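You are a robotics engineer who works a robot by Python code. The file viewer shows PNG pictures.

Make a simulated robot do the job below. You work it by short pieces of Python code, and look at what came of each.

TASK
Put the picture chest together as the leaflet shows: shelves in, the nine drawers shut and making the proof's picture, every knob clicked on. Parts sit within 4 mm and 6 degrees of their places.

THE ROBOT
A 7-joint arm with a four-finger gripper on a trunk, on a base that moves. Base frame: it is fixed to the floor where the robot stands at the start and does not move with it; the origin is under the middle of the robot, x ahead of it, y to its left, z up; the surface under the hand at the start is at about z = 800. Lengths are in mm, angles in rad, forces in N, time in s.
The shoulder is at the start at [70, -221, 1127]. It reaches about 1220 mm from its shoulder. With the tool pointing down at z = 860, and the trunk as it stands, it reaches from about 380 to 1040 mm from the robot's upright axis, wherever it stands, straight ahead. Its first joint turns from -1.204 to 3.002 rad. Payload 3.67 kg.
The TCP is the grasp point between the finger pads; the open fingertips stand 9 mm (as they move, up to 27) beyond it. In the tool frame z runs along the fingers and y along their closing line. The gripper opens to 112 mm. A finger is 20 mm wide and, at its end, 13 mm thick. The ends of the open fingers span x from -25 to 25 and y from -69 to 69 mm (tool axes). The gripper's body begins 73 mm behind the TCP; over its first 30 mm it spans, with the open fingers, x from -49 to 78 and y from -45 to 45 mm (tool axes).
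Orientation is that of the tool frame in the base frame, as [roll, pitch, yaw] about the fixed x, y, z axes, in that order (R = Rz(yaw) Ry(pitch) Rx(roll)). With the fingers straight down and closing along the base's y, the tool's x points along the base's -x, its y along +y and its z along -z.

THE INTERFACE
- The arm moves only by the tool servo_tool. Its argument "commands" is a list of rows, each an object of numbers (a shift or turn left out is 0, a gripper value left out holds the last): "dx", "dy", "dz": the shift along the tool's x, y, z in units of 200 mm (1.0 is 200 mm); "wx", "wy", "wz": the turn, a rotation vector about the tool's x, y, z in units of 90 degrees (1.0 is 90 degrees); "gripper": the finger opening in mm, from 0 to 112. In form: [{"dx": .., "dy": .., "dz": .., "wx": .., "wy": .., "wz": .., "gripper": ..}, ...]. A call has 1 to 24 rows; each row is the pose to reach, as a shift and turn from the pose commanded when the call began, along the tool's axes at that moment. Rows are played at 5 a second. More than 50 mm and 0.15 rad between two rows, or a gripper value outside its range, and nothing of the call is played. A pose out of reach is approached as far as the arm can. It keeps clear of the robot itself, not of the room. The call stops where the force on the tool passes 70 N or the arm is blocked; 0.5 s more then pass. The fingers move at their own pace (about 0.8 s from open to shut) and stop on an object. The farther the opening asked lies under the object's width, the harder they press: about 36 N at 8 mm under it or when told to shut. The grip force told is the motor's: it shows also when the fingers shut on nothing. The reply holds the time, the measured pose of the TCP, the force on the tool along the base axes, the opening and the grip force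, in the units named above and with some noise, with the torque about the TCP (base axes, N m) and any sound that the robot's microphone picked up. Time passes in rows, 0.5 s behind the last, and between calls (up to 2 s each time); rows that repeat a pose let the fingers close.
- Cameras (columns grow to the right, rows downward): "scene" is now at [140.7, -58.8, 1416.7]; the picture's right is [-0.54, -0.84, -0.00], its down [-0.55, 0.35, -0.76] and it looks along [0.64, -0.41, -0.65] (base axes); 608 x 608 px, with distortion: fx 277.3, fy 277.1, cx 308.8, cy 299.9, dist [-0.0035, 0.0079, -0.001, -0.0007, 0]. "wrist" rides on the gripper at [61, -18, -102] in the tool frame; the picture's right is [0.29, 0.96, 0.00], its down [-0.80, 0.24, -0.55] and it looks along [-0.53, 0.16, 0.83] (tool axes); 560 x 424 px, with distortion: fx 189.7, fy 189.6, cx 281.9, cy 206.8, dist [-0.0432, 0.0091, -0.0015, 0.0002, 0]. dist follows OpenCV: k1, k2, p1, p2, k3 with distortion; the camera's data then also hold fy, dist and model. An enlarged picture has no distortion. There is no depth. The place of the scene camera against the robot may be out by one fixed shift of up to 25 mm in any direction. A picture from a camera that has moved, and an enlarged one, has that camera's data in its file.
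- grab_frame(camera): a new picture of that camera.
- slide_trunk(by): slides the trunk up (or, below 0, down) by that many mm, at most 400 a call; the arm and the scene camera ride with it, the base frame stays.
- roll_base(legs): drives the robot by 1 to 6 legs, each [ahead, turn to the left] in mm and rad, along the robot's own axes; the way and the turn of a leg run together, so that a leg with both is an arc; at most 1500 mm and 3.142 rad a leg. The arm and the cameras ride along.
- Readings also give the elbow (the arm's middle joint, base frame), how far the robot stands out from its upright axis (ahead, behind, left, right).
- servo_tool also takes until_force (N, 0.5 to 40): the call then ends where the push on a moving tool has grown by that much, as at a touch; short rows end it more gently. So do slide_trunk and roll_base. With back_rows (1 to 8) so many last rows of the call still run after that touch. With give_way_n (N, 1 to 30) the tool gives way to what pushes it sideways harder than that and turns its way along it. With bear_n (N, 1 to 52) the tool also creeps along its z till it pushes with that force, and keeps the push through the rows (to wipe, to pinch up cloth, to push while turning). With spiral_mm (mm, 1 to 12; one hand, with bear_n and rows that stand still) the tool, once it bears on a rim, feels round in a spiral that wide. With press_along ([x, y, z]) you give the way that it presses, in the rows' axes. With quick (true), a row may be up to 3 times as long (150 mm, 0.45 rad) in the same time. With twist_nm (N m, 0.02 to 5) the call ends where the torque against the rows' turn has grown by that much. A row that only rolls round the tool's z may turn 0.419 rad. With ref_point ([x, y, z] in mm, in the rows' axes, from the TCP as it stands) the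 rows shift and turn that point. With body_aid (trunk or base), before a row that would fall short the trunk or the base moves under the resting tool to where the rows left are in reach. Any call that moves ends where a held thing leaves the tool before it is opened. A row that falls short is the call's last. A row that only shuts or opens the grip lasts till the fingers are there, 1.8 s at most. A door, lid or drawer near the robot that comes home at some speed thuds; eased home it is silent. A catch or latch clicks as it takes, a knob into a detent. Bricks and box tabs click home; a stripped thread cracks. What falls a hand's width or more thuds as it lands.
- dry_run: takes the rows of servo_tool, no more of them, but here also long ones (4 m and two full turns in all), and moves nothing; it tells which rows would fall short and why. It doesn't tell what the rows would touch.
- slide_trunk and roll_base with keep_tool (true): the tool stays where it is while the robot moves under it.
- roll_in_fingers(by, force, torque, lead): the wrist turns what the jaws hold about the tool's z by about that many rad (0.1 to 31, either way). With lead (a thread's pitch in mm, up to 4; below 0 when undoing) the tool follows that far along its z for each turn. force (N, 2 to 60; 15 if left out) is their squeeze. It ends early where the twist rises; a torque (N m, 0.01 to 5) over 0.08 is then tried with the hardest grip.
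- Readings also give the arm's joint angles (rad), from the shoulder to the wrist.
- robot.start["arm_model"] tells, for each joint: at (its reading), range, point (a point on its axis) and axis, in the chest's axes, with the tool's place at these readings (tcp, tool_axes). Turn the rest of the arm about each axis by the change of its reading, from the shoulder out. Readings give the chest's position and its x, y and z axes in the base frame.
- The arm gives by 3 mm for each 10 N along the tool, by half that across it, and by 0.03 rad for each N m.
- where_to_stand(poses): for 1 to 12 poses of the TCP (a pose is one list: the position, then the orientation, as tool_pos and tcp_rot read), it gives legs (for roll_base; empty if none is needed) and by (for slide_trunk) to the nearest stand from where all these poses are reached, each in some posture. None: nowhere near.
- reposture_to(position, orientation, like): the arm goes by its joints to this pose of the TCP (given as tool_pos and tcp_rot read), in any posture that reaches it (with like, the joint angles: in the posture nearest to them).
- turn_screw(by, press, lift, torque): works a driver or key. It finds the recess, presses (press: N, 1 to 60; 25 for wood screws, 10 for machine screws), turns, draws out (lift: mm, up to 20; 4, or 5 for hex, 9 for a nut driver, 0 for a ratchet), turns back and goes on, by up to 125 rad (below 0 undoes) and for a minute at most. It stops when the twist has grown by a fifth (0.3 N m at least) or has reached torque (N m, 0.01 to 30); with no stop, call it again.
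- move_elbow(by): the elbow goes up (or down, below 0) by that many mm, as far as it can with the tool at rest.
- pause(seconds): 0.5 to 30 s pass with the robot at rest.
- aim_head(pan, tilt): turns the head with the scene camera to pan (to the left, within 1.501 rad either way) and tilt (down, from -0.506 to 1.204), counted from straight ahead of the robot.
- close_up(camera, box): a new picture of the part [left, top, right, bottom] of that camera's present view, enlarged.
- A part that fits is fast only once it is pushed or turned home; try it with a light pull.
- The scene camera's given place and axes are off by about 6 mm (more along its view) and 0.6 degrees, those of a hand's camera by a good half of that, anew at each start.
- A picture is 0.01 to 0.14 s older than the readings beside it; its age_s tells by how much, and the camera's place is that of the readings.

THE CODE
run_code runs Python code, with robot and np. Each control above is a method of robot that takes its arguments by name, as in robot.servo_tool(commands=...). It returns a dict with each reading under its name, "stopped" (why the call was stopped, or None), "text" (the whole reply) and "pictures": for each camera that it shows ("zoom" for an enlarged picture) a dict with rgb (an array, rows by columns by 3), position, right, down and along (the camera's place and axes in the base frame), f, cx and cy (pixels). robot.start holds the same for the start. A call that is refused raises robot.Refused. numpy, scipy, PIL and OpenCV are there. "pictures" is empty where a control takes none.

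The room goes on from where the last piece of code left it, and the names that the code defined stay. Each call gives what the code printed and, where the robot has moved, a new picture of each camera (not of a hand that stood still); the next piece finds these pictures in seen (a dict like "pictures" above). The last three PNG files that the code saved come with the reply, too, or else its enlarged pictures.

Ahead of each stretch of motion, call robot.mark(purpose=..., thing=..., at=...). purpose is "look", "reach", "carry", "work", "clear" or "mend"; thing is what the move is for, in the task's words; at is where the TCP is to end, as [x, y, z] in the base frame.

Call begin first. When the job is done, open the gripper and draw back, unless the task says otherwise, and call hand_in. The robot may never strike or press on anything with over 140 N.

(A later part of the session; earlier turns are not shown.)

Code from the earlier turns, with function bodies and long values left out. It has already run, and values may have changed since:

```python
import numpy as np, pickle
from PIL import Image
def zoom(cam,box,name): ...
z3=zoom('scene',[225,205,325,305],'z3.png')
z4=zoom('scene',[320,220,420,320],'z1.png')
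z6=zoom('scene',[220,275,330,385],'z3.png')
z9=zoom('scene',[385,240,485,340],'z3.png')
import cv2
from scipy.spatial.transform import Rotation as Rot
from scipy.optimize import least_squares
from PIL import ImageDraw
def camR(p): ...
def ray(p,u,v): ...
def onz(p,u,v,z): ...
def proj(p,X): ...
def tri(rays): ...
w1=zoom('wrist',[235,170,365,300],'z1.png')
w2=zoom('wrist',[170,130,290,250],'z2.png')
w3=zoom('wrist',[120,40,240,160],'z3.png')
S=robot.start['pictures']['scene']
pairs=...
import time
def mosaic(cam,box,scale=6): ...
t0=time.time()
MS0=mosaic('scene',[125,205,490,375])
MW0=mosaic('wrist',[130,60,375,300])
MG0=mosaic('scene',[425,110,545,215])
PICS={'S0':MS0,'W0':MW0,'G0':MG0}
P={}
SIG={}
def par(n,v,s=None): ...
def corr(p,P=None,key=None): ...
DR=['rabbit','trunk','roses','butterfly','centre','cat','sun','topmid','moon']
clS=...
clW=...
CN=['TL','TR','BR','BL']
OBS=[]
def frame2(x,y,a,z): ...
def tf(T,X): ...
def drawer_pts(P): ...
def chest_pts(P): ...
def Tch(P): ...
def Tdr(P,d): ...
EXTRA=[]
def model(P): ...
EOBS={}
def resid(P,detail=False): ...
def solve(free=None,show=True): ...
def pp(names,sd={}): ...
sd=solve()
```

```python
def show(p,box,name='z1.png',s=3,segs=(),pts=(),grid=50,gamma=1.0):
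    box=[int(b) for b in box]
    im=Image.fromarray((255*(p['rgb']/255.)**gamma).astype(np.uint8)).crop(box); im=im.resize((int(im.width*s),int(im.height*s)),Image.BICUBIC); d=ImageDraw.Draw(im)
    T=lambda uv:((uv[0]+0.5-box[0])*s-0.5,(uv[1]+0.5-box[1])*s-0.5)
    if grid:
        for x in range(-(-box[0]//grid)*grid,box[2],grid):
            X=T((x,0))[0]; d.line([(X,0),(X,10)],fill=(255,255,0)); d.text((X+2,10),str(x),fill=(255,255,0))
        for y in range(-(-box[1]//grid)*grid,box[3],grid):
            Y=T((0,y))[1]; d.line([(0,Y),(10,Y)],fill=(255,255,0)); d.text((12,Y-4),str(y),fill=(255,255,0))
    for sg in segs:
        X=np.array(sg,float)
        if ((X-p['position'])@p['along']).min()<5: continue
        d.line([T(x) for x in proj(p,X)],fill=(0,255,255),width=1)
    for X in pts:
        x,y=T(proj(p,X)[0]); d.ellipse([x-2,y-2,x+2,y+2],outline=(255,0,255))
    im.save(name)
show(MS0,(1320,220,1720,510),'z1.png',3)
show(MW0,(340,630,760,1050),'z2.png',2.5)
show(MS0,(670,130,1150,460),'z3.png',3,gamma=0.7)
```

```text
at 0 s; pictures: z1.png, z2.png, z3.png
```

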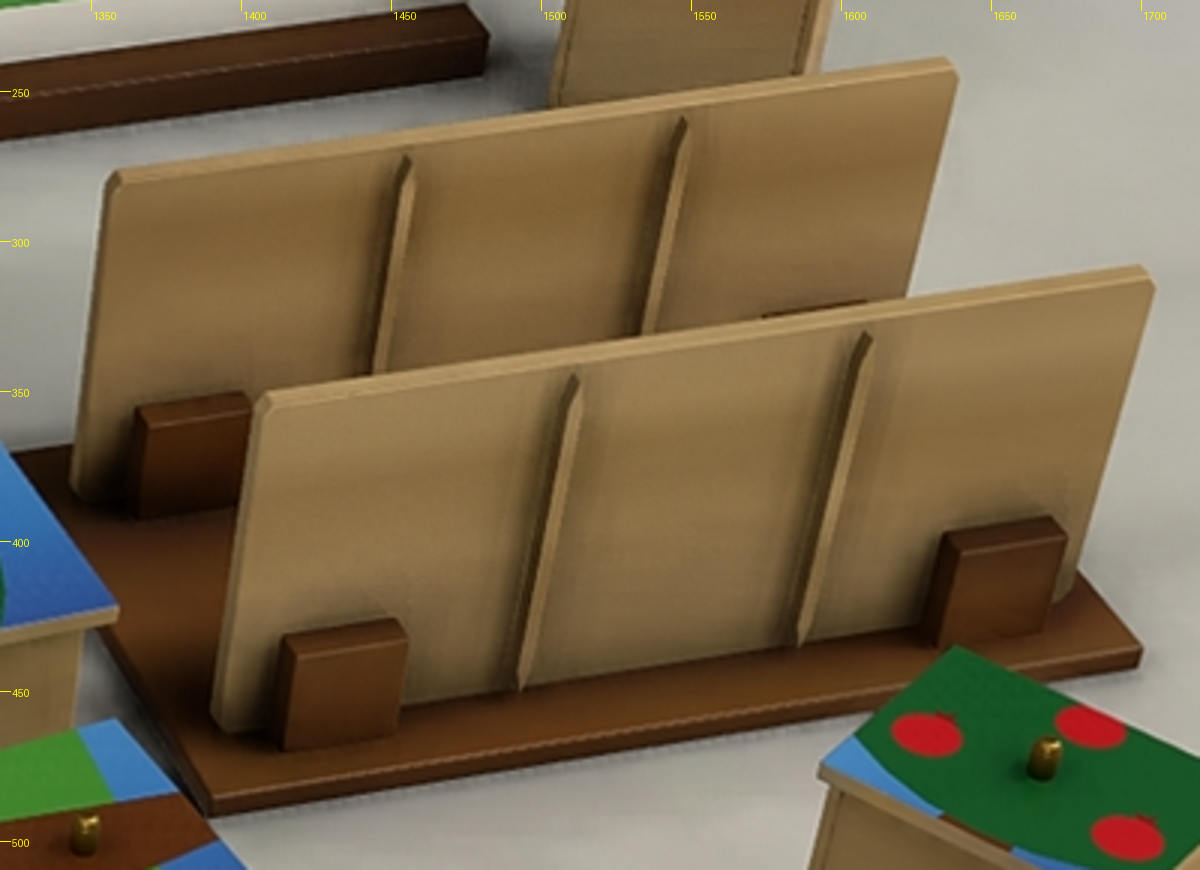

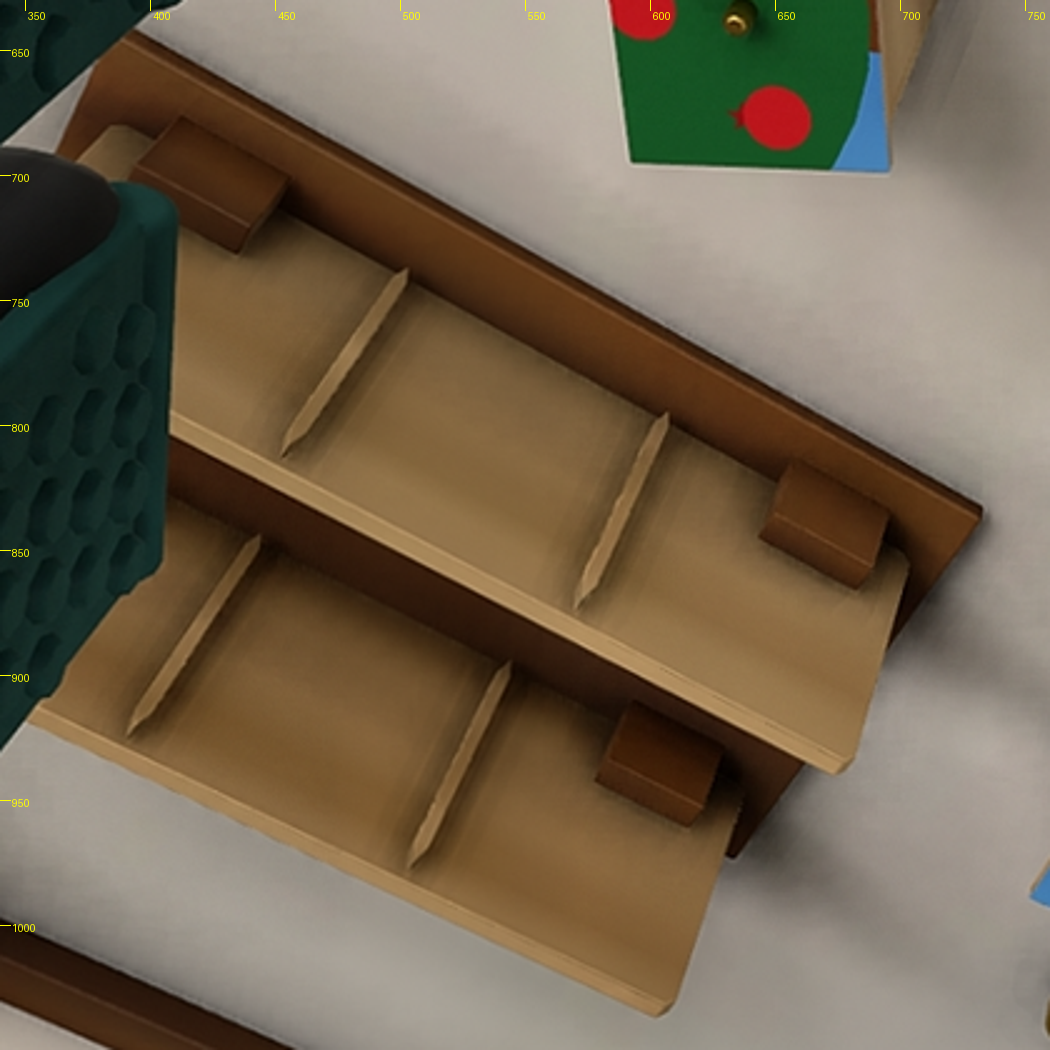

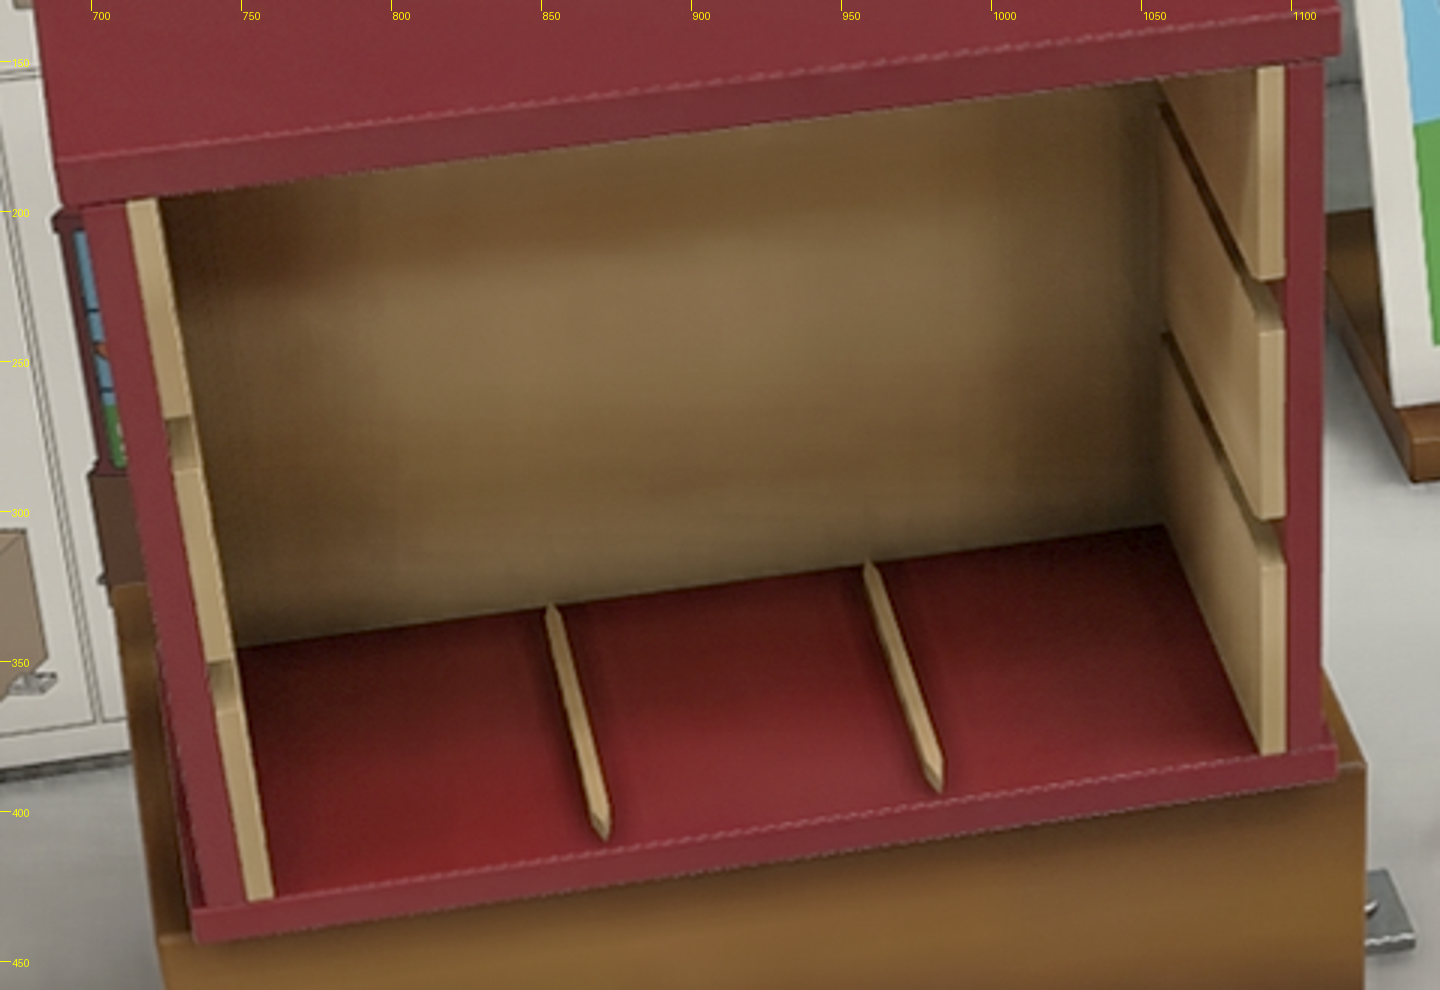

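```python
def addobs(key,box,s,d,sig=1.5):
    for n,(X,Y) in d.items(): OBS.append((key,n,box[0]+(X+0.5)/s-0.5,box[1]+(Y+0.5)/s-0.5,sig))
for n,v in dict(sl=95,sdp=80,sth=5,rs=31,rh=4,ri=1,sc=3).items(): par(n,v,10)
for k,(x,y) in dict(sh1=(680,-730),sh2=(760,-755)).items():
    par(k+'_x',x);par(k+'_y',y);par(k+'_a',-0.32);par(k+'_l',0,0.03)
par('rackh',6,3)
def shelf_pts(P):
    o={};t=P['sth']/2
    for s,L in ((1,'L'),(-1,'R')):
        o['tn'+L]=(-t,s*(P['sl']-P['sc']),0);o['tf'+L]=(t,s*(P['sl']-P['sc']),0)
        o['bn'+L]=(-t,s*(P['sl']-P['sc']),-P['sdp']);o['bf'+L]=(t,s*(P['sl']-P['sc']),-P['sdp'])
        o['e1n'+L]=(-t,s*P['sl'],-P['sc']);o['e2n'+L]=(-t,s*P['sl'],P['sc']-P['sdp'])
        o['e1f'+L]=(t,s*P['sl'],-P['sc']);o['e2f'+L]=(t,s*P['sl'],P['sc']-P['sdp'])
        o['rt'+L]=(-t-P['rh'],s*P['rs'],-P['ri']);o['rb'+L]=(-t-P['rh'],s*P['rs'],P['ri']-P['sdp'])
    return o
def Tsh(P,k):
    T=frame2(P[k+'_x'],P[k+'_y'],P[k+'_a'],P['zt']+P['rackh']+P['sdp']); T[:3,:3]=T[:3,:3]@Rot.from_rotvec([0,P[k+'_l'],0]).as_matrix(); return T
def ex1(P,add):
    for k in ('sh1','sh2'): add(k,Tsh(P,k),shelf_pts(P))
    o={}
    for s,L in ((1,'L'),(-1,'R')):
        for n,z in dict(b=P['flz'],g1l=P['g1']-P['gm'],g1u=P['g1']+P['gm'],g2l=P['g2']-P['gm'],g2u=P['g2']+P['gm'],t=P['cz']-P['ct']).items():
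            o[f'l{n}o{L}']=(P['la'],s*P['lo'],z);o[f'l{n}i{L}']=(P['la'],s*P['li'],z)
        o['back'+L]=(P['lb'],s*P['li2'],P['flz'])
        o['ribF'+L]=(P['ribf'],s*P['rs'],P['flz']);o['ribFt'+L]=(P['ribf'],s*P['rs'],P['flz']+P['rh']);o['ribB'+L]=(P['ribb'],s*P['rs'],P['flz']+P['rh'])
    add('ch',Tch(P),o)
EXTRA[:]=[ex1]
for n,v in dict(g1=135,g2=183,gm=5,la=3,lo=96,li=90,li2=90,lb=85,ribf=8,ribb=84).items(): par(n,v,10)
SIG['fla']=(0,10)
addobs('S0',(1320,220),3,{'sh1.tnL':(271,408),'sh1.tfL':(264,393),'sh1.tnR':(1147,279),'sh1.tfR':(1141,264),'sh1.rtL':(576,377),'sh1.rtR':(868,335),'sh1.rbL':(521,690),'sh1.rbR':(799,645),'sh2.tnL':(120,186),'sh2.tfL':(115,171),'sh2.tnR':(951,71),'sh2.tfR':(945,57),'sh2.rtL':(407,159),'sh2.rtR':(684,119),'sh1.e1nR':(1155,289),'sh2.e1nR':(958,80)})
addobs('W0',(340,630),2.5,{'sh1.rtL':(575,608),'sh1.rtR':(283,456),'sh1.rbL':(667,413),'sh1.rbR':(408,269),'sh1.tfL':(838,773),'sh1.tnL':(846,758),'sh2.rtL':(411,868),'sh2.rtR':(128,735),'sh2.rbL':(511,661),'sh2.rbR':(260,536),'sh2.tfL':(661,1016),'sh2.tnL':(668,1003)})
addobs('S0',(670,130),3,{'ch.lg2uoL':(164,419),'ch.lg2uiL':(190,415),'ch.lg2loL':(174,469),'ch.lg2liL':(198,466),'ch.lg1uoL':(207,661),'ch.lg1uiL':(231,658),'ch.lg1loL':(216,709),'ch.lg1liL':(240,706),'ch.lboL':(248,901),'ch.lbiL':(274,898),
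'ch.lg2uoR':(1284,278),'ch.lg2uiR':(1262,280),'ch.lg2loR':(1284,328),'ch.lg2liR':(1265,330),'ch.lg1uoR':(1285,518),'ch.lg1uiR':(1264,520),'ch.lg1loR':(1285,565),'ch.lg1liR':(1264,567),'ch.lboR':(1286,752),'ch.lbiR':(1262,754),'ch.backR':(1165,524),'ch.ribFL':(607,840),'ch.ribFR':(940,792),'ch.ribBL':(551,603),'ch.ribBR':(868,561),'ch.fFLb':(196,942),'ch.fFRb':(1336,777)},1.0)
addobs('W0',(0,0),1,{'ch.lboR':(949,1101),'ch.ribFR':(1030,1147),'ch.ribFL':(1109,1187),'ch.backL':(1101,1283)},2)
sd=solve(); pp(list(P),sd)
for l,r in resid(P,True):
    if np.abs(r).max()>1.5: print(l,r*1.5)
```

```text
rms 0.5610781292785864 373
st0=6.697(5); sr0=-0.01169(0.0027); wt0=0.03728(2.5); wr0=-0.001411(0.0021); st1=0.6978(9.1); sr1=-0.001961(0.0034); wt1=0.0569(2.5); wr1=0.003661(0.003); st2=-3.89(3.5); sr2=-0.002835(0.0028); wt2=-0.4507(2.5); wr2=0.003462(0.0036); zt=788.6(8.8); rabbit_x=860.6(8.8); rabbit_y=-892.1(6.1); rabbit_a=-2.506(0.021); trunk_x=643.1(5.4); trunk_y=-524.4(3.1); trunk_a=2.975(0.0087); roses_x=457.3(3.3); roses_y=-848.4(4.9); roses_a=-2.124(0.0074); butterfly_x=855.7(8.8); butterfly_y=-94.7(8.7); butterfly_a=1.425(0.012); centre_x=569.2(4.4); centre_y=-679.1(3.1); centre_a=-2.891(0.0081); cat_x=655.9(5.6); cat_y=-389.0(4.4); cat_a=1.835(0.0086); sun_x=943.7(10); sun_y=-176.0(7.7); sun_a=-1.538(0.012); topmid_x=729.3(6.6); topmid_y=-559.1(3.1); topmid_a=2.89(0.01); moon_x=1022.0(11); moon_y=-50.7(9.6); moon_a=-1.041(0.014); fw=29.8(0.49); fh=23.1(0.39); D=78.3(1.3); bw=27.8(0.48); bv0=-20.3(0.45); bv1=17.2(0.45); ft=3.5(10); ch_x=827.2(8.1); ch_y=-377.3(4.8); ch_a=-0.3235(0.0046); pw=111.8(1.8); ph=80.1(1.5); pb=118.0(2.3); cw=105.7(1.8); ca=-0.5854(3.1); cb=87.3(3.8); cz=234.1(4.1); ct=7.054(0.83); flw=105.3(1.7); fla=-3.213(1); flz=88.3(1.6); sl=94.9(1.8); sdp=77.8(1.8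); sth=4.355(0.74); rs=30.7(0.53); rh=2.449(0.88); ri=1.381(0.74); sc=2.404(0.86); sh1_x=696.2(6.2); sh1_y=-722.2(3.6); sh1_a=-0.3193(0.0067); sh1_l=0.02259(0.014); sh2_x=773.9(7.3); sh2_y=-748.2(4); sh2_a=-0.3185(0.0073); sh2_l=0.01559(0.016); rackh=5.761(1.3); g1=134.4(2.3); g2=182.6(3); gm=4.912(0.17); la=-4.194(1); lo=95.3(1.5); li=91.2(1.5); li2=90.7(1.6); lb=76.6(1.8); ribf=-0.9541(1); ribb=74.4(2.2)
('S0', 'topmid.TR') [ 0.85 -2.35]
('S0', 'topmid.BR') [-0.13  2.46]
('S0', 'trunk.TL') [-2.31 -0.66]
('S0', 'trunk.BR') [-0.18  2.58]
('S0', 'centre.BR') [2.75 1.02]
('S0', 'centre.BL') [ 0.   -2.47]
('W0', 'roses.BL') [1.16 3.49]
('S0', 'trunk.bBL') [-0.21 -2.46]
('W0', 'sun.BL') [1.25 2.55]
at 0 s; pictures: none, as the robot has not moved
```

```python
AM=robot.start['arm_model']
Q0=np.array(AM['at']);QR=np.array(AM['range']);JP=np.array(AM['point']);JA=np.array(AM['axis']);JA/=np.linalg.norm(JA,axis=1)[:,None]
T0=np.eye(4);T0[:3,:3]=Rot.from_matrix(np.array(AM['tool_axes']).T).as_matrix();T0[:3,3]=AM['tcp']
def rodr(a,t):
    K=np.array([[0,-a[2],a[1]],[a[2],0,-a[0]],[-a[1],a[0],0]]);return np.eye(3)+np.sin(t)*K+(1-np.cos(t))*K@K
def fk(q,full=False):
    R=np.eye(3);t=np.zeros(3);ps=[];ax=[]
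    for i in range(7):
        ps.append(R@JP[i]+t);ax.append(R@JA[i])
        Ri=rodr(JA[i],q[i]-Q0[i]); t=R@(JP[i]-Ri@JP[i])+t; R=R@Ri
    T=np.eye(4);T[:3,:3]=R@T0[:3,:3];T[:3,3]=R@T0[:3,3]+t
    return (T,np.array(ps),np.array(ax)) if full else T
def ik(T,q,it=60,pull=0.0,qpref=None):
    q=np.array(q,float)
    for k in range(it):
        F,ps,ax=fk(q,True)
        e=np.r_[(T[:3,3]-F[:3,3])/300,Rot.from_matrix(T[:3,:3]@F[:3,:3].T).as_rotvec()]
        if np.linalg.norm(e)<1e-4 and (pull==0 or k>it//2): break
        J=np.r_[np.cross(ax,F[:3,3]-ps).T/300,ax.T]
        w=np.ones(7)
        for _ in range(3):
            Jw=J*w; Ji=Jw.T@np.linalg.inv(Jw@Jw.T+1e-4*np.eye(6)); dq=w*(Ji@e)
            if pull and k<=it//2:
                mid=QR.mean(1);hr=(QR[:,1]-QR[:,0])/2; g=-((q-mid)/hr)**5 if qpref is None else qpref-q
                dq+=pull*w*((np.eye(7)-Ji@Jw)@g)
            bad=((q+dq>QR[:,1])&(dq>0)&(q>QR[:,1]-1e-3))|((q+dq<QR[:,0])&(dq<0)&(q<QR[:,0]+1e-3))
            if not bad.any(): break
            w[bad]=0
        dq*=min(1,0.3/max(np.abs(dq).max(),1e-9)); q=np.clip(q+dq,QR[:,0],QR[:,1])
    F=fk(q); return q,np.linalg.norm(T[:3,3]-F[:3,3])+300*Rot.from_matrix(T[:3,:3]@F[:3,:3].T).magnitude()
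def pose(p,z,x):
    z=np.array(z,float);z/=np.linalg.norm(z);x=np.array(x,float);x=x-z*(x@z);x/=np.linalg.norm(x)
    T=np.eye(4);T[:3,:3]=np.c_[x,np.cross(z,x),z];T[:3,3]=p;return T
def rpy(T): return Rot.from_matrix(T[:3,:3]).as_euler('xyz')
def Tread(r):
    T=np.eye(4);T[:3,:3]=Rot.from_euler('xyz',r['tcp_rot']).as_matrix();T[:3,3]=r['tool_pos'];return T
def Tchest(r):
    T=np.eye(4);T[:3,:3]=Rot.from_matrix(np.array(r['chest axes']).T).as_matrix();T[:3,3]=r['chest position'];return T
def rel_row(Ta,Tb,g=None):
    D=np.linalg.inv(Ta)@Tb; w=Rot.from_matrix(D[:3,:3]).as_rotvec()/(np.pi/2); d=D[:3,3]/200
    r=dict(dx=d[0],dy=d[1],dz=d[2],wx=w[0],wy=w[1],wz=w[2]); r={k:float(v) for k,v in r.items()}
    if g is not None: r['gripper']=float(g)
    return r
for q4 in (0.035,0.3,1,2,2.3,2.51):
    q=Q0.copy();q[3]=q4;_,ps,_=fk(q,True);print(q4,np.linalg.norm(ps[5]-ps[1]))
print(fk(np.zeros(7),True))
Tc=Tch(P); 
for d in DR: print(d,tf(np.linalg.inv(Tc),Tdr(P,d)[:3,3]),np.degrees((P[d+'_a']+np.pi/2-P['ch_a']+np.pi)%(2*np.pi)-np.pi).round())
KN=[(110,692),(87,825),(196,906),(739,742),(631,815),(786,867),(933,829),(1186,389),(1834,439)]
CS=corr(MS0,P)
for uv in KN: print(tf(np.linalg.inv(Tc),onz(CS,*uv,P['zt']+18)))
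for k in ('sh1','sh2'): print(tf(np.linalg.inv(Tc),Tsh(P,k)[:3,3]))
for uv in [(1143,290),(1482,243),(1119,0),(356,432),(712,383)]: print('cards',tf(np.linalg.inv(Tc),onz(CS,*uv,P['zt'])))
print('table',[tf(np.linalg.inv(Tc),onz(corr({**S,'cam':'scene'}),*uv,P['zt'])) for uv in [(20,413),(500,315),(113,252)]])
print(tf(np.linalg.inv(Tc),[[0,0,0],[70,-221,1127],[140,-59,1417]]))
Tp=pose(Tsh(P,'sh1')[:3,3]+[0,0,60],[0,0,-1],Tc[:3,1])
r=robot.dry_run(commands=[rel_row(Tread(robot.start),Tp)]);print(r)
```

```text
0.035 1001.093174910136
0.3 999.6860519290257
1 912.8212409162217
2 602.7704009823676
2.3 476.6327982618592
2.51 381.98058116942354
(array([[   -1.  ,    -0.  ,     0.  ,    70.04],
       [   -0.  ,     1.  ,    -0.  ,  -221.34],
       [   -0.  ,    -0.  ,    -1.  , -1221.4 ],
       [    0.  ,     0.  ,     0.  ,     1.  ]]), array([[   69.9 ,  -135.7 ,     0.1 ],
       [   69.91,  -221.  ,     0.07],
       [   69.95,  -221.07,  -155.93],
       [   33.42,  -221.15,  -519.88],
       [   70.01,  -221.18,  -673.52],
       [   70.05,  -221.27,  -999.9 ],
       [   70.04,  -221.27, -1054.9 ]]), array([[ 0., -1.,  0.],
       [-1., -0., -0.],
       [ 0., -0., -1.],
       [ 0.,  1., -0.],
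       [ 0., -0., -1.],
       [ 0., -1.,  0.],
       [ 0., -0., -1.]]))
rabbit [ 195.38 -477.53   78.29] -35.0
trunk [-127.72 -198.03   78.29] -81.0
roses [-200.88 -564.28   78.29] -13.0
butterfly [-62.78 276.95  78.29] -170.0
centre [-148.67 -368.17   78.29] -57.0
cat [-158.67  -65.52   78.29] -146.0
sun [ 46.53 227.92  78.29] 20.0
topmid [ -35.02 -203.5    78.29] -86.0
moon [ 80.94 371.61  78.29] 49.0
[-51.13 431.68  18.  ]
[-141.88  425.59   18.  ]
[-203.9   369.03   18.  ]
[-162.58  125.55   18.  ]
[-197.13  178.68   18.  ]
[-245.59  111.13   18.  ]
[-239.8    42.29   18.  ]
[  70.83 -170.18   18.  ]
[ -73.02 -534.36   18.  ]
[ -14.5  -368.69   83.57]
[  67.4  -368.63   83.57]
cards [ 216.25 -181.63    0.  ]
cards [ 218.21 -436.66    0.  ]
cards [ 700.7  -288.61    0.  ]
cards [175.56 336.42   0.  ]
cards [175.42 117.65   0.  ]
table [array([-285.36,  657.21,    0.  ]), array([-282.24, -660.25,    0.  ]), array([428.69, 639.98,   0.  ])]
[[-904.2    94.75 -788.65]
 [-767.58  -92.53  338.35]
 [-752.71   83.32  628.35]]
{'stopped': None, 'text': 'every row is in reach', 'every row is in reach': '', 'pictures': {}}
at 0 s; pictures: scene, wrist
```

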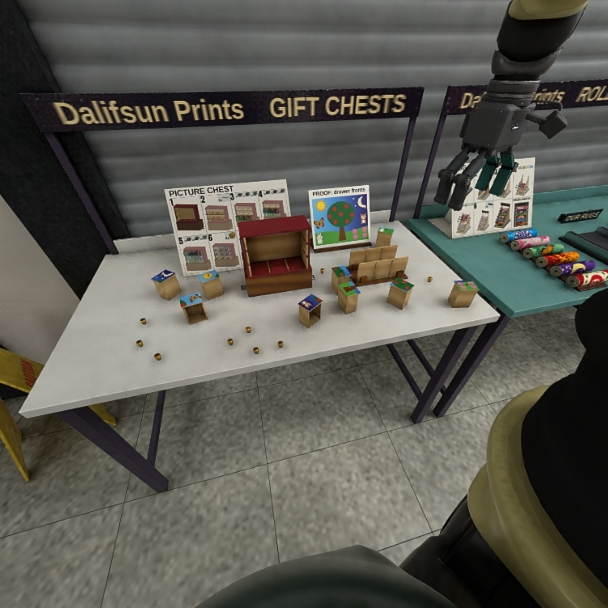

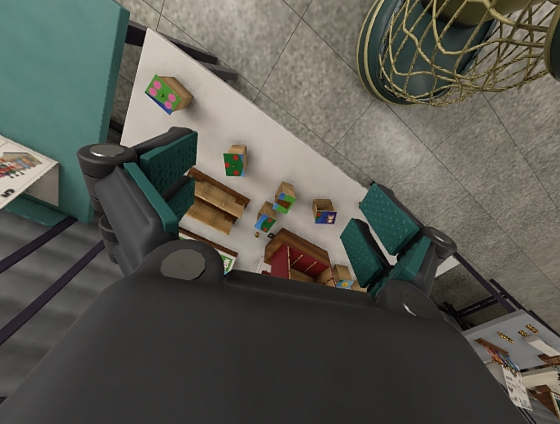

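```python
A_=np.array([1.,0,0]);B_=np.array([0,1.,0]);U_=np.array([0,0,1.])
def Ry(t): T=np.eye(4);T[:3,:3]=rodr([0,1,0],t);return T
def Rx(t): T=np.eye(4);T[:3,:3]=rodr([1,0,0],t);return T
def Rz(t): T=np.eye(4);T[:3,:3]=rodr([0,0,1],t);return T
def Tr(x,y,z): T=np.eye(4);T[:3,3]=x,y,z;return T
inv=np.linalg.inv
def grip_in_drawer(tilt,h=5):
    # drawer frame: x=u (picture right), y=v (picture up), z=outward
    return pose([0,0,h],[0,-np.sin(tilt),-np.cos(tilt)],[0,1,0])
def slotT(b,z,a): # drawer frame in chest frame
    T=np.eye(4);T[:3,:3]=np.c_[-B_,U_,-A_];T[:3,3]=a,b,z;return T
def test(fwd,turn,dz,verbose=False):
    Tb=Tr(0,0,1127+dz)@Rz(turn/2)@Tr(fwd,0,0)@Rz(turn/2); Tc=Tch(P); out=[]
    L={}
    for k in ('sh1','sh2'): L[k]=pose(Tsh(P,k)[:3,3],-U_,Tc[:3,1])
    for z in (134,183):
        for a in (-115,-10): L[f'shin{z}{a}']=Tc@pose([a,0,z],A_,-B_)
    for i,d in enumerate(DR):
        t=0.0 if d=='rabbit' else 0.45
        L[d]=Tdr(P,d)@grip_in_drawer(t)
        L[d+'_in']=Tc@slotT(61*(1-i%3),111+48*(i//3),-105)@grip_in_drawer(t)
    for z in (111,207):
        for b in (-61,61): L[f'kn{b}{z}']=Tc@pose([-60,b,z],A_,U_)
    for ab in ((-51,432),(-245,111),(-73,-534)): L[f'kp{ab}']=Tc@pose([*ab,30],-U_,A_)
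    worst=9
    for n,T in L.items():
        q,e=ik(inv(Tb)@T,[2.2,0.3,-0.5,1.5,0,-0.5,0],80,0.2)
        m=np.minimum(q-QR[:,0],QR[:,1]-q); _,ps,_=fk(q,True)
        if verbose: print(n,q,round(e,1),'elbow',tf(inv(Tc)@Tb,ps[3]).round())
        out.append((round(m[:6].min() if e<1 else -e,2),n))
    return sorted(out)[:4]
for fwd,turn,dz in [(0,0,0),(90,-0.3,0),(90,-0.6,0),(100,-0.3,100),(130,-0.3,150),(130,-0.6,150),(100,0,50)]:
    print(fwd,turn,dz,test(fwd,turn,dz))
test(110,-0.3,100,True)
```

```text
0 0 0 [(np.float64(-124.27), 'kp(-51, 432)'), (np.float64(-85.72), 'moon'), (np.float64(-52.0), 'rabbit'), (np.float64(-12.81), 'kn-61207')]
90 -0.3 0 [(np.float64(-184.54), 'kp(-51, 432)'), (np.float64(-51.42), 'moon'), (np.float64(-41.96), 'sun'), (np.float64(-6.23), 'rabbit')]
90 -0.6 0 [(np.float64(-299.97), 'moon'), (np.float64(-284.1), 'kp(-51, 432)'), (np.float64(-187.72), 'rabbit'), (np.float64(-166.51), 'sun')]
100 -0.3 100 [(np.float64(-177.84), 'kp(-51, 432)'), (np.float64(-56.9), 'moon'), (np.float64(-44.86), 'sun'), (np.float64(-16.4), 'rabbit')]
130 -0.3 150 [(np.float64(-169.9), 'kp(-51, 432)'), (np.float64(-45.76), 'sun'), (np.float64(-34.13), 'moon'), (np.float64(0.01), 'kp(-245, 111)')]
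130 -0.6 150 [(np.float64(-280.05), 'kp(-51, 432)'), (np.float64(-197.32), 'moon'), (np.float64(-165.4), 'sun'), (np.float64(-138.98), 'rabbit')]
100 0 50 [(np.float64(-96.86), 'kp(-51, 432)'), (np.float64(-62.2), 'cat_in'), (np.float64(-10.11), 'roses_in'), (np.float64(-8.19), 'moon_in')]
sh1 [ 2.12  0.16 -0.38  1.55  0.42 -0.62  0.91] 0.0 elbow [-265. -191.  676.]
sh2 [ 2.01  0.16 -0.37  1.3   0.39 -0.77  1.01] 0.0 elbow [-242. -189.  627.]
shin134-115 [ 1.94 -0.01  0.22  2.24  0.11  1.88 -1.74] 0.0 elbow [-224.  -82.  595.]
shin134-10 [ 1.96  0.05  0.24  2.04  0.06  1.66 -1.8 ] 0.0 elbow [-226. -113.  602.]
shin183-115 [ 2.05  0.01  0.24  2.31  0.13  1.84 -1.75] 0.0 elbow [-243.  -89.  647.]
shin183-10 [ 2.06  0.06  0.24  2.1   0.08  1.62 -1.81] 0.0 elbow [-244. -118.  650.]
rabbit [ 1.54  0.53  0.84  0.35 -0.86 -1.32 -2.78] 0.0 elbow [-254. -335.  402.]
rabbit_in [ 0.87  0.72  1.57  2.16 -0.7   1.5   1.65] 0.0 elbow [-394. -412.  172.]
trunk [ 2.12  0.96  0.49  1.87 -0.83 -0.75 -1.42] 0.0 elbow [-426. -514.  574.]
trunk_in [ 1.4   0.82  1.19  2.28 -0.    1.45  1.84] 0.0 elbow [-342. -455.  361.]
roses [ 1.76  0.11 -1.02  1.46  0.84 -1.25  2.15] 0.0 elbow [-211. -179.  518.]
roses_in [ 1.44  0.95  1.13  2.31 -0.04  1.34  1.84] 0.0 elbow [-388. -503.  381.]
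butterfly [ 1.92  0.07  0.84  1.77  1.25  0.82 -1.41] 0.0 elbow [-223. -102.  594.]
butterfly_in [1.53 0.68 1.17 2.29 0.15 1.55 1.89] 0.0 elbow [-289. -396.  406.]
centre [ 2.09  1.15  0.55  1.66 -0.9  -1.17 -2.  ] 0.0 elbow [-495. -567.  526.]
centre_in [1.54 0.82 1.14 2.33 0.1  1.46 1.86] 0.0 elbow [-334. -454.  412.]
cat [ 2.3   0.25  0.09  2.23 -0.22  0.29 -0.51] 0.0 elbow [-317. -222.  747.]
cat_in [1.58 0.96 1.08 2.35 0.06 1.35 1.84] 0.0 elbow [-386. -505.  425.]
sun [ 1.84 -0.4  -0.05  0.86  0.21 -1.4   3.  ] 44.6 elbow [-254.  107.  529.]
sun_in [1.68 0.67 1.12 2.33 0.26 1.54 1.93] 0.0 elbow [-286. -391.  468.]
topmid [ 2.01  0.86  0.59  1.64 -0.71 -0.79 -1.46] 0.0 elbow [-378. -479.  560.]
topmid_in [1.68 0.82 1.1  2.37 0.2  1.45 1.88] 0.0 elbow [-333. -453.  465.]
moon [ 1.42 -0.4   1.43  0.24 -1.6  -1.81  3.  ] 49.2 elbow [-268.  142.  363.]
moon_in [1.72 0.96 1.04 2.39 0.16 1.34 1.84] 0.0 elbow [-388. -506.  469.]
kn-61111 [ 0.99  0.94  1.5   2.13 -0.66  1.31  1.83] 0.0 elbow [-431. -497.  251.]
kn61111 [ 0.93  0.7   1.58  2.07 -0.65  1.43  1.68] 0.0 elbow [-377. -405.  186.]
kn-61207 [ 1.24  0.98  1.39  2.25 -0.48  1.37  1.8 ] 0.0 elbow [-409. -509.  329.]
kn61207 [ 1.13  0.72  1.53  2.19 -0.47  1.52  1.65] 0.0 elbow [-340. -414.  260.]
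kp(-51, 432) [ 2.05 -0.4   0.33  1.48  0.61 -0.34  3.  ] 175.6 elbow [-289.  119.  625.]
kp(-245, 111) [ 2.28 -0.4   0.2   2.12  0.75 -0.14  2.86] 0.0 elbow [-343.  114.  723.]
kp(-73, -534) [ 1.88  0.16 -0.76  1.45  1.02 -0.82  1.91] 0.0 elbow [-225. -202.  566.]
at 0 s; pictures: none, as the robot has not moved
```

```python
SH=np.array([69.95,-221.05,0.07]);E1=np.array([-36.55,0,-519.95]);E2=np.array([36.55,0,-480.0]);LW=221.5
R00=np.diag([-1.,1,-1])
def ik_all(T,q3s=np.arange(-2.5,2.51,0.1)):
    W=T[:3,3]-LW*T[:3,2]-SH; d=np.linalg.norm(W); l1,l2=np.linalg.norm(E1),np.linalg.norm(E2)
    c=(d*d-l1*l1-l2*l2)/(2*l1*l2)
    if abs(c)>1: return np.zeros((0,7))
    q4=np.arccos(c)+np.arctan2(36.55,519.95)+np.arctan2(36.55,480)
    R4=rodr([0,1,0],q4); w=E1+R4@E2; out=[]
    for q3 in q3s:
        R3=rodr([0,0,-1],q3); v=R3@w; r=np.hypot(v[1],v[2])
        if abs(W[1])>r: continue
        ph=np.arctan2(v[2],v[1])
        for s in (1,-1):
            q2=(ph+s*np.arccos(W[1]/r)+np.pi)%(2*np.pi)-np.pi; R2=rodr([-1,0,0],q2); u=R2@v
            q1=(np.arctan2(W[2],W[0])-np.arctan2(u[2],u[0])+1.6)%(2*np.pi)-1.6
            Rw=(rodr([0,-1,0],q1)@R2@R3@R4).T@T[:3,:3]@R00.T
            b=np.arccos(np.clip(Rw[2,2],-1,1));a=np.arctan2(Rw[1,2],Rw[0,2]);g=np.arctan2(Rw[2,1],-Rw[2,0])
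            for (a_,b_,g_) in ((a,b,g),(a+np.pi,-b,g+np.pi)):
                wr=lambda x:(x+np.pi)%(2*np.pi)-np.pi
                out.append([q1,q2,q3,q4,wr(-a_),-b_,wr(-g_)])
    return np.array(out).reshape(-1,7)
def margin(Q): return np.minimum(Q-QR[:,0],QR[:,1]-Q).min(-1)
Q=ik_all(fk(Q0),[Q0[2]]);print(Q[np.argmax(margin(Q))],Q0)
def grip_dr(kind,tilt=0,h=10):
    x={'up':[0,1,0],'down':[0,-1,0],'right':[1,0,0],'left':[-1,0,0]}[kind]
    z=np.array([0,-np.sin(tilt),-np.cos(tilt)])
    return pose(-z*h,z,x)
def poses_all():
    Tc=Tch(P);L={}
    for k in ('sh1','sh2'): L[k]=pose(Tsh(P,k)[:3,3],-U_,Tc[:3,1])
    for z in (134,183): L[f'shin{z}']=Tc@pose([-100,0,z],A_,-B_)
    for i,d in enumerate(DR):
        for kind in (('up',) if d in('trunk','roses') else ('up','down','left','right')):
            G=grip_dr(kind,0.33 if d in('trunk','roses') else 0)
            L[d+kind]=Tdr(P,d)@G;L[d+kind+'_in']=Tc@slotT(61*(1-i%3),111+48*(i//3),-92)@G
    for z in (111,207):
        for b in (-61,61): L[f'kn{b}{z}']=Tc@pose([-60,b,z],A_,-B_)
    for ab in ((-51,432),(-245,111),(-73,-534)): L[f'kp{ab}']=Tc@pose([*ab,30],-U_,-B_)
    return L
L=poses_all();st=[(0,0,0),(75,0,0),(90,0,100),(120,-0.2,0),(150,-0.32,0),(150,-0.32,80)]
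print(st)
for n,T in L.items():
    s=f'{n:18s}'
    for fwd,turn,dz in st:
        Tb=Tr(0,0,1127+dz)@Rz(turn/2)@Tr(fwd,0,0)@Rz(turn/2);Q=ik_all(inv(Tb)@T)
        s+=f'{margin(Q).max() if len(Q) else -9:7.2f}'
    print(s)
```

```text
[ 2.96 -0.04 -0.93  1.99  0.19 -1.08 -1.01] [ 2.96 -0.04 -0.93  1.99  0.19 -1.08 -1.01]
[(0, 0, 0), (75, 0, 0), (90, 0, 100), (120, -0.2, 0), (150, -0.32, 0), (150, -0.32, 80)]
sh1                  0.72   0.67   0.76   0.73   0.81   0.86
sh2                  0.84   0.75   0.88   0.82   0.85   0.97
shin134              0.27   0.11   0.21   0.11   0.11   0.21
shin183              0.22   0.07   0.15   0.07   0.06   0.14
rabbitup            -9.00   0.52   0.55   0.64   0.69   0.67
rabbitup_in          0.32   0.17   0.27   0.17   0.17   0.27
rabbitdown          -9.00   0.52   0.55   0.64   0.71   0.67
rabbitdown_in        0.32   0.17   0.27   0.17   0.17   0.27
rabbitleft          -9.00   0.52   0.55   0.64   0.71   0.67
rabbitleft_in        0.32   0.17   0.27   0.17   0.17   0.27
rabbitright         -9.00   0.52   0.55   0.64   0.71   0.67
rabbitright_in       0.32   0.17   0.27   0.17   0.17   0.27
trunkup              0.71   0.55   0.56   0.52   0.50   0.52
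trunkup_in           0.24   0.09   0.16   0.08   0.08   0.16
rosesup              0.76   0.81   0.86   0.70   0.63   0.63
rosesup_in           0.23   0.07   0.15   0.06   0.06   0.14
butterflyup          0.81   0.83   0.82   0.74   0.62   0.62
butterflyup_in       0.27   0.12   0.20   0.12   0.12   0.21
butterflydown        0.81   0.83   0.82   0.74   0.62   0.62
butterflydown_in     0.27   0.12   0.20   0.12   0.12   0.21
butterflyleft        0.81   0.83   0.82   0.74   0.62   0.62
butterflyleft_in     0.27   0.12   0.20   0.12   0.12   0.21
butterflyright       0.81   0.83   0.82   0.74   0.62   0.62
butterflyright_in    0.27   0.12   0.20   0.12   0.12   0.21
centreup             0.54   0.57   0.58   0.53   0.51   0.53
centreup_in          0.24   0.09   0.17   0.08   0.08   0.17
centredown           0.63   0.57   0.58   0.53   0.51   0.53
centredown_in        0.24   0.09   0.17   0.08   0.08   0.17
centreleft           0.63   0.57   0.58   0.53   0.51   0.53
centreleft_in        0.24   0.09   0.17   0.08   0.08   0.17
centreright          0.63   0.57   0.58   0.53   0.51   0.53
centreright_in       0.24   0.09   0.17   0.08   0.08   0.17
catup                0.53   0.36   0.36   0.34   0.33   0.36
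catup_in             0.22   0.07   0.16   0.06   0.06   0.15
catdown              0.53   0.36   0.36   0.34   0.33   0.36
catdown_in           0.22   0.07   0.16   0.06   0.06   0.15
catleft              0.53   0.36   0.36   0.34   0.33   0.36
catleft_in           0.22   0.07   0.16   0.06   0.06   0.15
catright             0.53   0.36   0.36   0.34   0.33   0.36
catright_in          0.22   0.07   0.16   0.06   0.06   0.15
sunup                0.79   0.84   0.92   0.73   0.64   0.63
sunup_in             0.24   0.08   0.14   0.08   0.08   0.15
sundown              0.80   0.87   0.92   0.73   0.64   0.63
sundown_in           0.24   0.08   0.14   0.08   0.08   0.15
sunleft              0.80   0.84   0.92   0.73   0.64   0.63
sunleft_in           0.24   0.08   0.14   0.08   0.08   0.15
sunright             0.80   0.87   0.92   0.73   0.64   0.63
sunright_in          0.24   0.08   0.14   0.08   0.08   0.15
topmidup             0.76   0.67   0.70   0.68   0.66   0.68
topmidup_in          0.20   0.05   0.11   0.04   0.04   0.11
topmiddown           0.76   0.67   0.70   0.68   0.66   0.68
topmiddown_in        0.20   0.05   0.11   0.04   0.04   0.11
topmidleft           0.76   0.67   0.70   0.68   0.66   0.68
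topmidleft_in        0.20   0.05   0.11   0.04   0.04   0.11
topmidright          0.76   0.67   0.70   0.68   0.66   0.68
topmidright_in       0.20   0.05   0.11   0.04   0.04   0.11
moonup               0.54   0.68   0.71   0.49   0.36   0.35
moonup_in            0.19   0.03   0.10   0.02   0.01   0.09
moondown             0.54   0.68   0.71   0.49   0.36   0.35
moondown_in          0.19   0.03   0.10   0.02   0.01   0.09
moonleft             0.54   0.68   0.71   0.49   0.36   0.35
moonleft_in          0.19   0.03   0.10   0.02   0.01   0.09
moonright            0.54   0.68   0.71   0.49   0.36   0.35
moonright_in         0.19   0.03   0.10   0.02   0.01   0.09
kn-61111             0.35   0.21   0.31   0.20   0.19   0.29
kn61111              0.40   0.25   0.34   0.25   0.25   0.34
kn-61207             0.28   0.12   0.18   0.11   0.10   0.17
kn61207              0.33   0.16   0.22   0.16   0.16   0.23
kp(-51, 432)         0.60   0.68   0.69   0.48   0.34   0.33
kp(-245, 111)        0.43   0.25   0.28   0.26   0.26   0.31
kp(-73, -534)        0.74   0.77   0.85   0.70   0.77   0.93
at 0 s; pictures: none, as the robot has not moved
```

```python
st=[(90,0,120),(100,-0.1,120),(110,-0.15,110),(105,-0.2,110),(120,-0.3,110),(110,-0.2,140)]
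print(st)
for n in ['shin134','shin183','rabbitright','rabbitright_in','rosesup_in','moonup','moonup_in','topmidup_in','kn-61207','kp(-51, 432)','kp(-245, 111)','catdown']:
    T=L[n];s=f'{n:18s}'
    for fwd,turn,dz in st:
        Tb=Tr(0,0,1127+dz)@Rz(turn/2)@Tr(fwd,0,0)@Rz(turn/2);Q=ik_all(inv(Tb)@T)
        s+=f'{margin(Q).max() if len(Q) else -9:7.2f}'
    print(s)
print(robot.where_to_stand(poses=[list(map(float,np.r_[L[n][:3,3],rpy(L[n])])) for n in ['shin183','rabbitright','rosesup_in','moonup','moonup_in','kp(-51, 432)','kp(-245, 111)']]))
```

```text
[(90, 0, 120), (100, -0.1, 120), (110, -0.15, 110), (105, -0.2, 110), (120, -0.3, 110), (110, -0.2, 140)]
shin134              0.24   0.26   0.25   0.28   0.29   0.31
shin183              0.17   0.19   0.18   0.21   0.23   0.24
rabbitright          0.52   0.51   0.54   0.44   0.43   0.43
rabbitright_in       0.30   0.32   0.31   0.34   0.36   0.38
rosesup_in           0.18   0.19   0.18   0.21   0.22   0.24
moonup               0.70   0.59   0.54   0.45   0.32   0.45
moonup_in            0.13   0.14   0.13   0.16   0.17   0.19
topmidup_in          0.14   0.16   0.15   0.18   0.19   0.21
kn-61207             0.21   0.22   0.21   0.24   0.25   0.27
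kp(-51, 432)         0.69   0.58   0.52   0.45   0.33   0.45
kp(-245, 111)        0.30   0.33   0.32   0.36   0.38   0.38
catdown              0.37   0.39   0.38   0.42   0.43   0.43
solution.py:74: UserWarning: Gimbal lock detected. Setting third angle to zero since it is not possible to uniquely determine all angles.
{'stopped': None, 'text': 'legs: [[0.0, -0.588], [270.4, 0.0], [0.0, 0.588]]\nby: 200.0', 'legs': [[0.0, -0.588], [270.4, 0.0], [0.0, 0.588]], 'by': 200.0, 'pictures': {}}
at 0 s; pictures: scene, wrist
```

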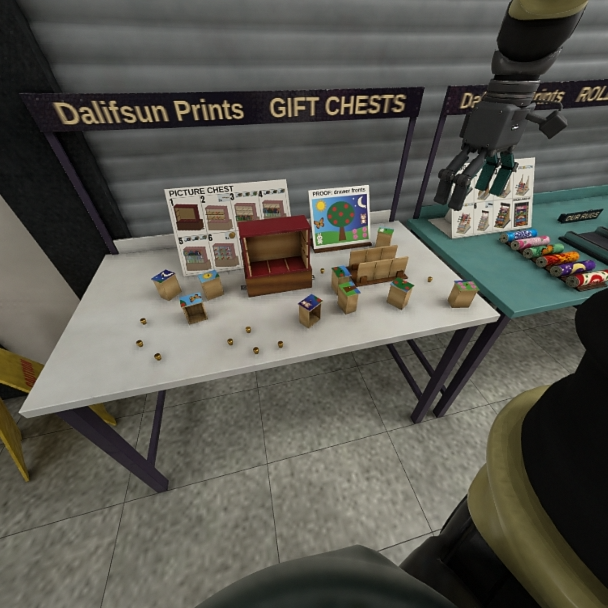

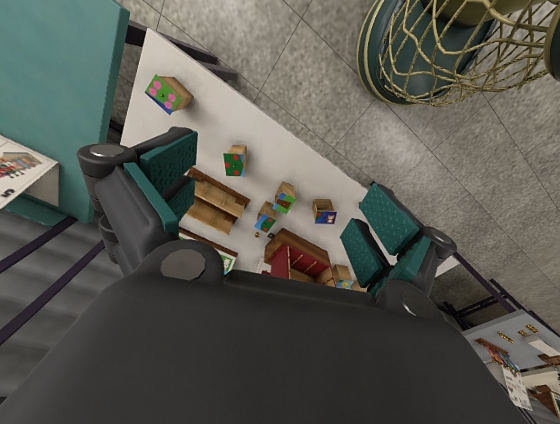

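```python
import warnings;warnings.filterwarnings('ignore')
Ts=Tread(robot.start)
for fwd,turn,dz in [(100,-0.1,130),(125,-0.15,170)]:
    Tm=Tr(0,0,dz)@Rz(turn/2)@Tr(fwd,0,0)@Rz(turn/2)
    print(fwd,turn,dz)
    for n in ['shin134','shin183','rabbitright','rabbitright_in','rosesup','rosesup_in','moonleft','moonleft_in','topmidright_in','moonup_in','kn-61207','kp(-51, 432)','kp(-245, 111)']:
        T=inv(Tm)@L[n]
        w=robot.where_to_stand(poses=[list(map(float,np.r_[T[:3,3],rpy(T)]))])
        print('  ',n,w['legs'],w['by'],'|',robot.dry_run(commands=[rel_row(Ts,T)])['text'][:230])
```

```text
100 -0.1 130
   shin134 [] 0.0 | would fall short: row 1 (row 1: the arm would meet the robot's body; short by 359.0 mm and 1.222 rad; another posture of the arm reaches the last pose; with body_aid the robot looks for a place from which the rows are in reach)
   shin183 [] 0.0 | would fall short: row 1 (row 1: the arm would meet the robot's body; short by 337.0 mm and 1.222 rad; another posture of the arm reaches the last pose; with body_aid the robot looks for a place from which the rows are in reach)
   rabbitright [[0.0, -0.785], [212.1, 0.0], [0.0, 0.785]] 0.0 | every row is in reach
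   rabbitright_in [] 0.0 | would fall short: row 1 (row 1: joint 1, 4 at its end (1 is at the shoulder); short by 375.0 mm and 1.169 rad; another posture of the arm reaches the last pose; with body_aid the robot looks for a place from which the rows are in 
   rosesup [] 0.0 | every row is in reach
   rosesup_in [] 0.0 | would fall short: row 1 (row 1: the arm would meet the robot's body; short by 364.0 mm and 1.92 rad; another posture of the arm reaches the last pose; with body_aid the robot looks for a place from which the rows are in reach)
   moonleft [[150.0, 0.0]] 0.0 | every row is in reach
   moonleft_in [] 0.0 | every row is in reach
   topmidright_in [] 0.0 | would fall short: row 1 (row 1: the arm would meet the robot's body; short by 323.0 mm and 1.204 rad; another posture of the arm reaches the last pose; with body_aid the robot looks for a place from which the rows are in reach)
   moonup_in [] 0.0 | would fall short: row 1 (row 1: the arm would meet the robot's body; short by 323.0 mm and 1.955 rad; another posture of the arm reaches the last pose; with body_aid the robot looks for a place from which the rows are in reach)
   kn-61207 [] 0.0 | would fall short: row 1 (row 1: the arm would meet the robot's body; short by 284.0 mm and 1.1 rad; another posture of the arm reaches the last pose; with body_aid the robot looks for a place from which the rows are in reach)
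   kp(-51, 432) [[75.0, 0.0]] 0.0 | every row is in reach
   kp(-245, 111) [] 0.0 | every row is in reach
125 -0.15 170
   shin134 [] 0.0 | would fall short: row 1 (row 1: the arm would meet the robot's body; short by 399.0 mm and 1.257 rad; another posture of the arm reaches the last pose; with body_aid the robot looks for a place from which the rows are in reach)
   shin183 [] 0.0 | would fall short: row 1 (row 1: the arm would meet the robot's body; short by 370.0 mm and 1.239 rad; another posture of the arm reaches the last pose; with body_aid the robot looks for a place from which the rows are in reach)
   rabbitright [[0.0, -0.785], [212.1, 0.0], [0.0, 0.785]] 0.0 | every row is in reach
   rabbitright_in [] 0.0 | would fall short: row 1 (row 1: joint 1, 4 at its end (1 is at the shoulder); short by 459.0 mm and 1.344 rad; another posture of the arm reaches the last pose; with body_aid the robot looks for a place from which the rows are in 
   rosesup [] 0.0 | every row is in reach
   rosesup_in [] 0.0 | would fall short: row 1 (row 1: the arm would meet the robot's body; short by 401.0 mm and 1.99 rad; another posture of the arm reaches the last pose; with body_aid the robot looks for a place from which the rows are in reach)
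   moonleft [[150.0, 0.0]] 0.0 | every row is in reach
   moonleft_in [] 0.0 | would fall short: row 1 (row 1: joint 4 at its end (1 is at the shoulder); short by 178.0 mm and 0.733 rad; another posture of the arm reaches the last pose; with body_aid the robot looks for a place from which the rows are in rea
   topmidright_in [] 0.0 | would fall short: row 1 (row 1: the arm would meet the robot's body; short by 349.0 mm and 1.204 rad; another posture of the arm reaches the last pose; with body_aid the robot looks for a place from which the rows are in reach)
   moonup_in [] 0.0 | would fall short: row 1 (row 1: the arm would meet the robot's body; short by 362.0 mm and 2.042 rad; another posture of the arm reaches the last pose; with body_aid the robot looks for a place from which the rows are in reach)
   kn-61207 [] 0.0 | would fall short: row 1 (row 1: the arm would meet the robot's body; short by 332.0 mm and 1.204 rad; another posture of the arm reaches the last pose; with body_aid the robot looks for a place from which the rows are in reach)
   kp(-51, 432) [[75.0, 0.0]] 0.0 | every row is in reach
   kp(-245, 111) [] 0.0 | every row is in reach
at 0 s; pictures: scene, wrist
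```

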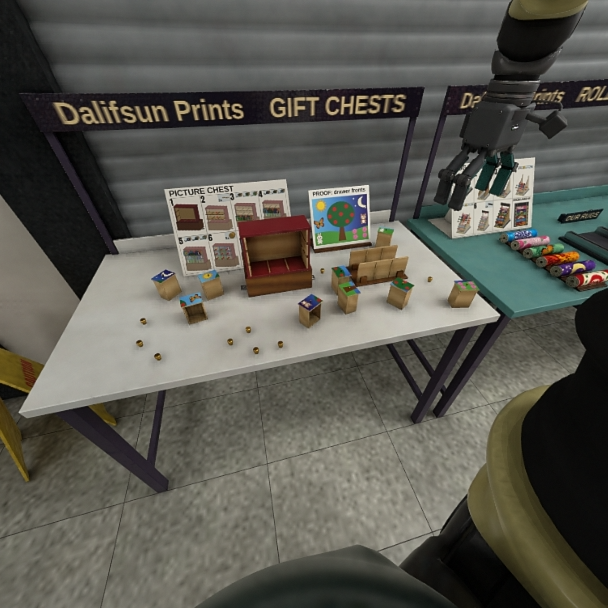

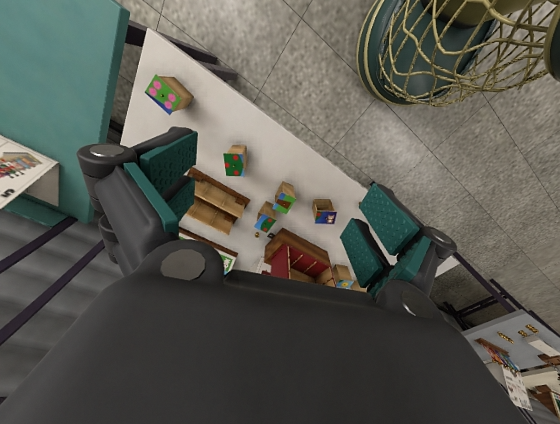

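```python
np.set_printoptions(precision=4)
rs=[robot.grab_frame(camera='wrist') for _ in range(3)]
print(rs[0].keys())
for r in rs:
    p=r['pictures']['wrist'];print(r.get('clock'),r.get('tool_pos'),r.get('tcp_rot'),p['position'],p['right'],p['along'])
np.set_printoptions(precision=2)
MG1=mosaic('scene',[425,0,600,215],4)
def box_segs(T,lo,hi):
    c=np.array([[x,y,z] for x in (lo[0],hi[0]) for y in (lo[1],hi[1]) for z in (lo[2],hi[2])]);c=tf(T,c)
    return [(c[i],c[j]) for i in range(8) for j in range(i+1,8) if bin(i^j).count('1')==1]
def circ(T,r,z,n=24): return tf(T,[[r*np.cos(t),r*np.sin(t),z] for t in np.linspace(0,2*np.pi,n+1)])
Tt=Tchest(robot.start)@fk(Q0)
sg=box_segs(Tt,(-35,-45,-150),(35,45,-73))+box_segs(Tt,(5,-69,-35),(25,-56,9))+box_segs(Tt,(-25,56,-35),(-5,69,9))+[circ(Tt,45,-165),circ(Tt,45,-222)]
show(corr(MG1),(0,0,MG1['rgb'].shape[1],MG1['rgb'].shape[0]),'z1.png',1.3,sg,gamma=0.6)
```

```text
dict_keys(['stopped', 'text', 'taken', 'pictures'])
None None None [ 365.  -617.  1321.1] [-0.2889  0.9574 -0.0001] [ 0.5317  0.1604 -0.8316]
None None None [ 365.  -617.  1321.1] [-0.2889  0.9574 -0.0001] [ 0.5317  0.1604 -0.8316]
None None None [ 365.  -617.  1321.1] [-0.2889  0.9574 -0.0001] [ 0.5317  0.1604 -0.8316]
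at 0 s; pictures: z1.png
```

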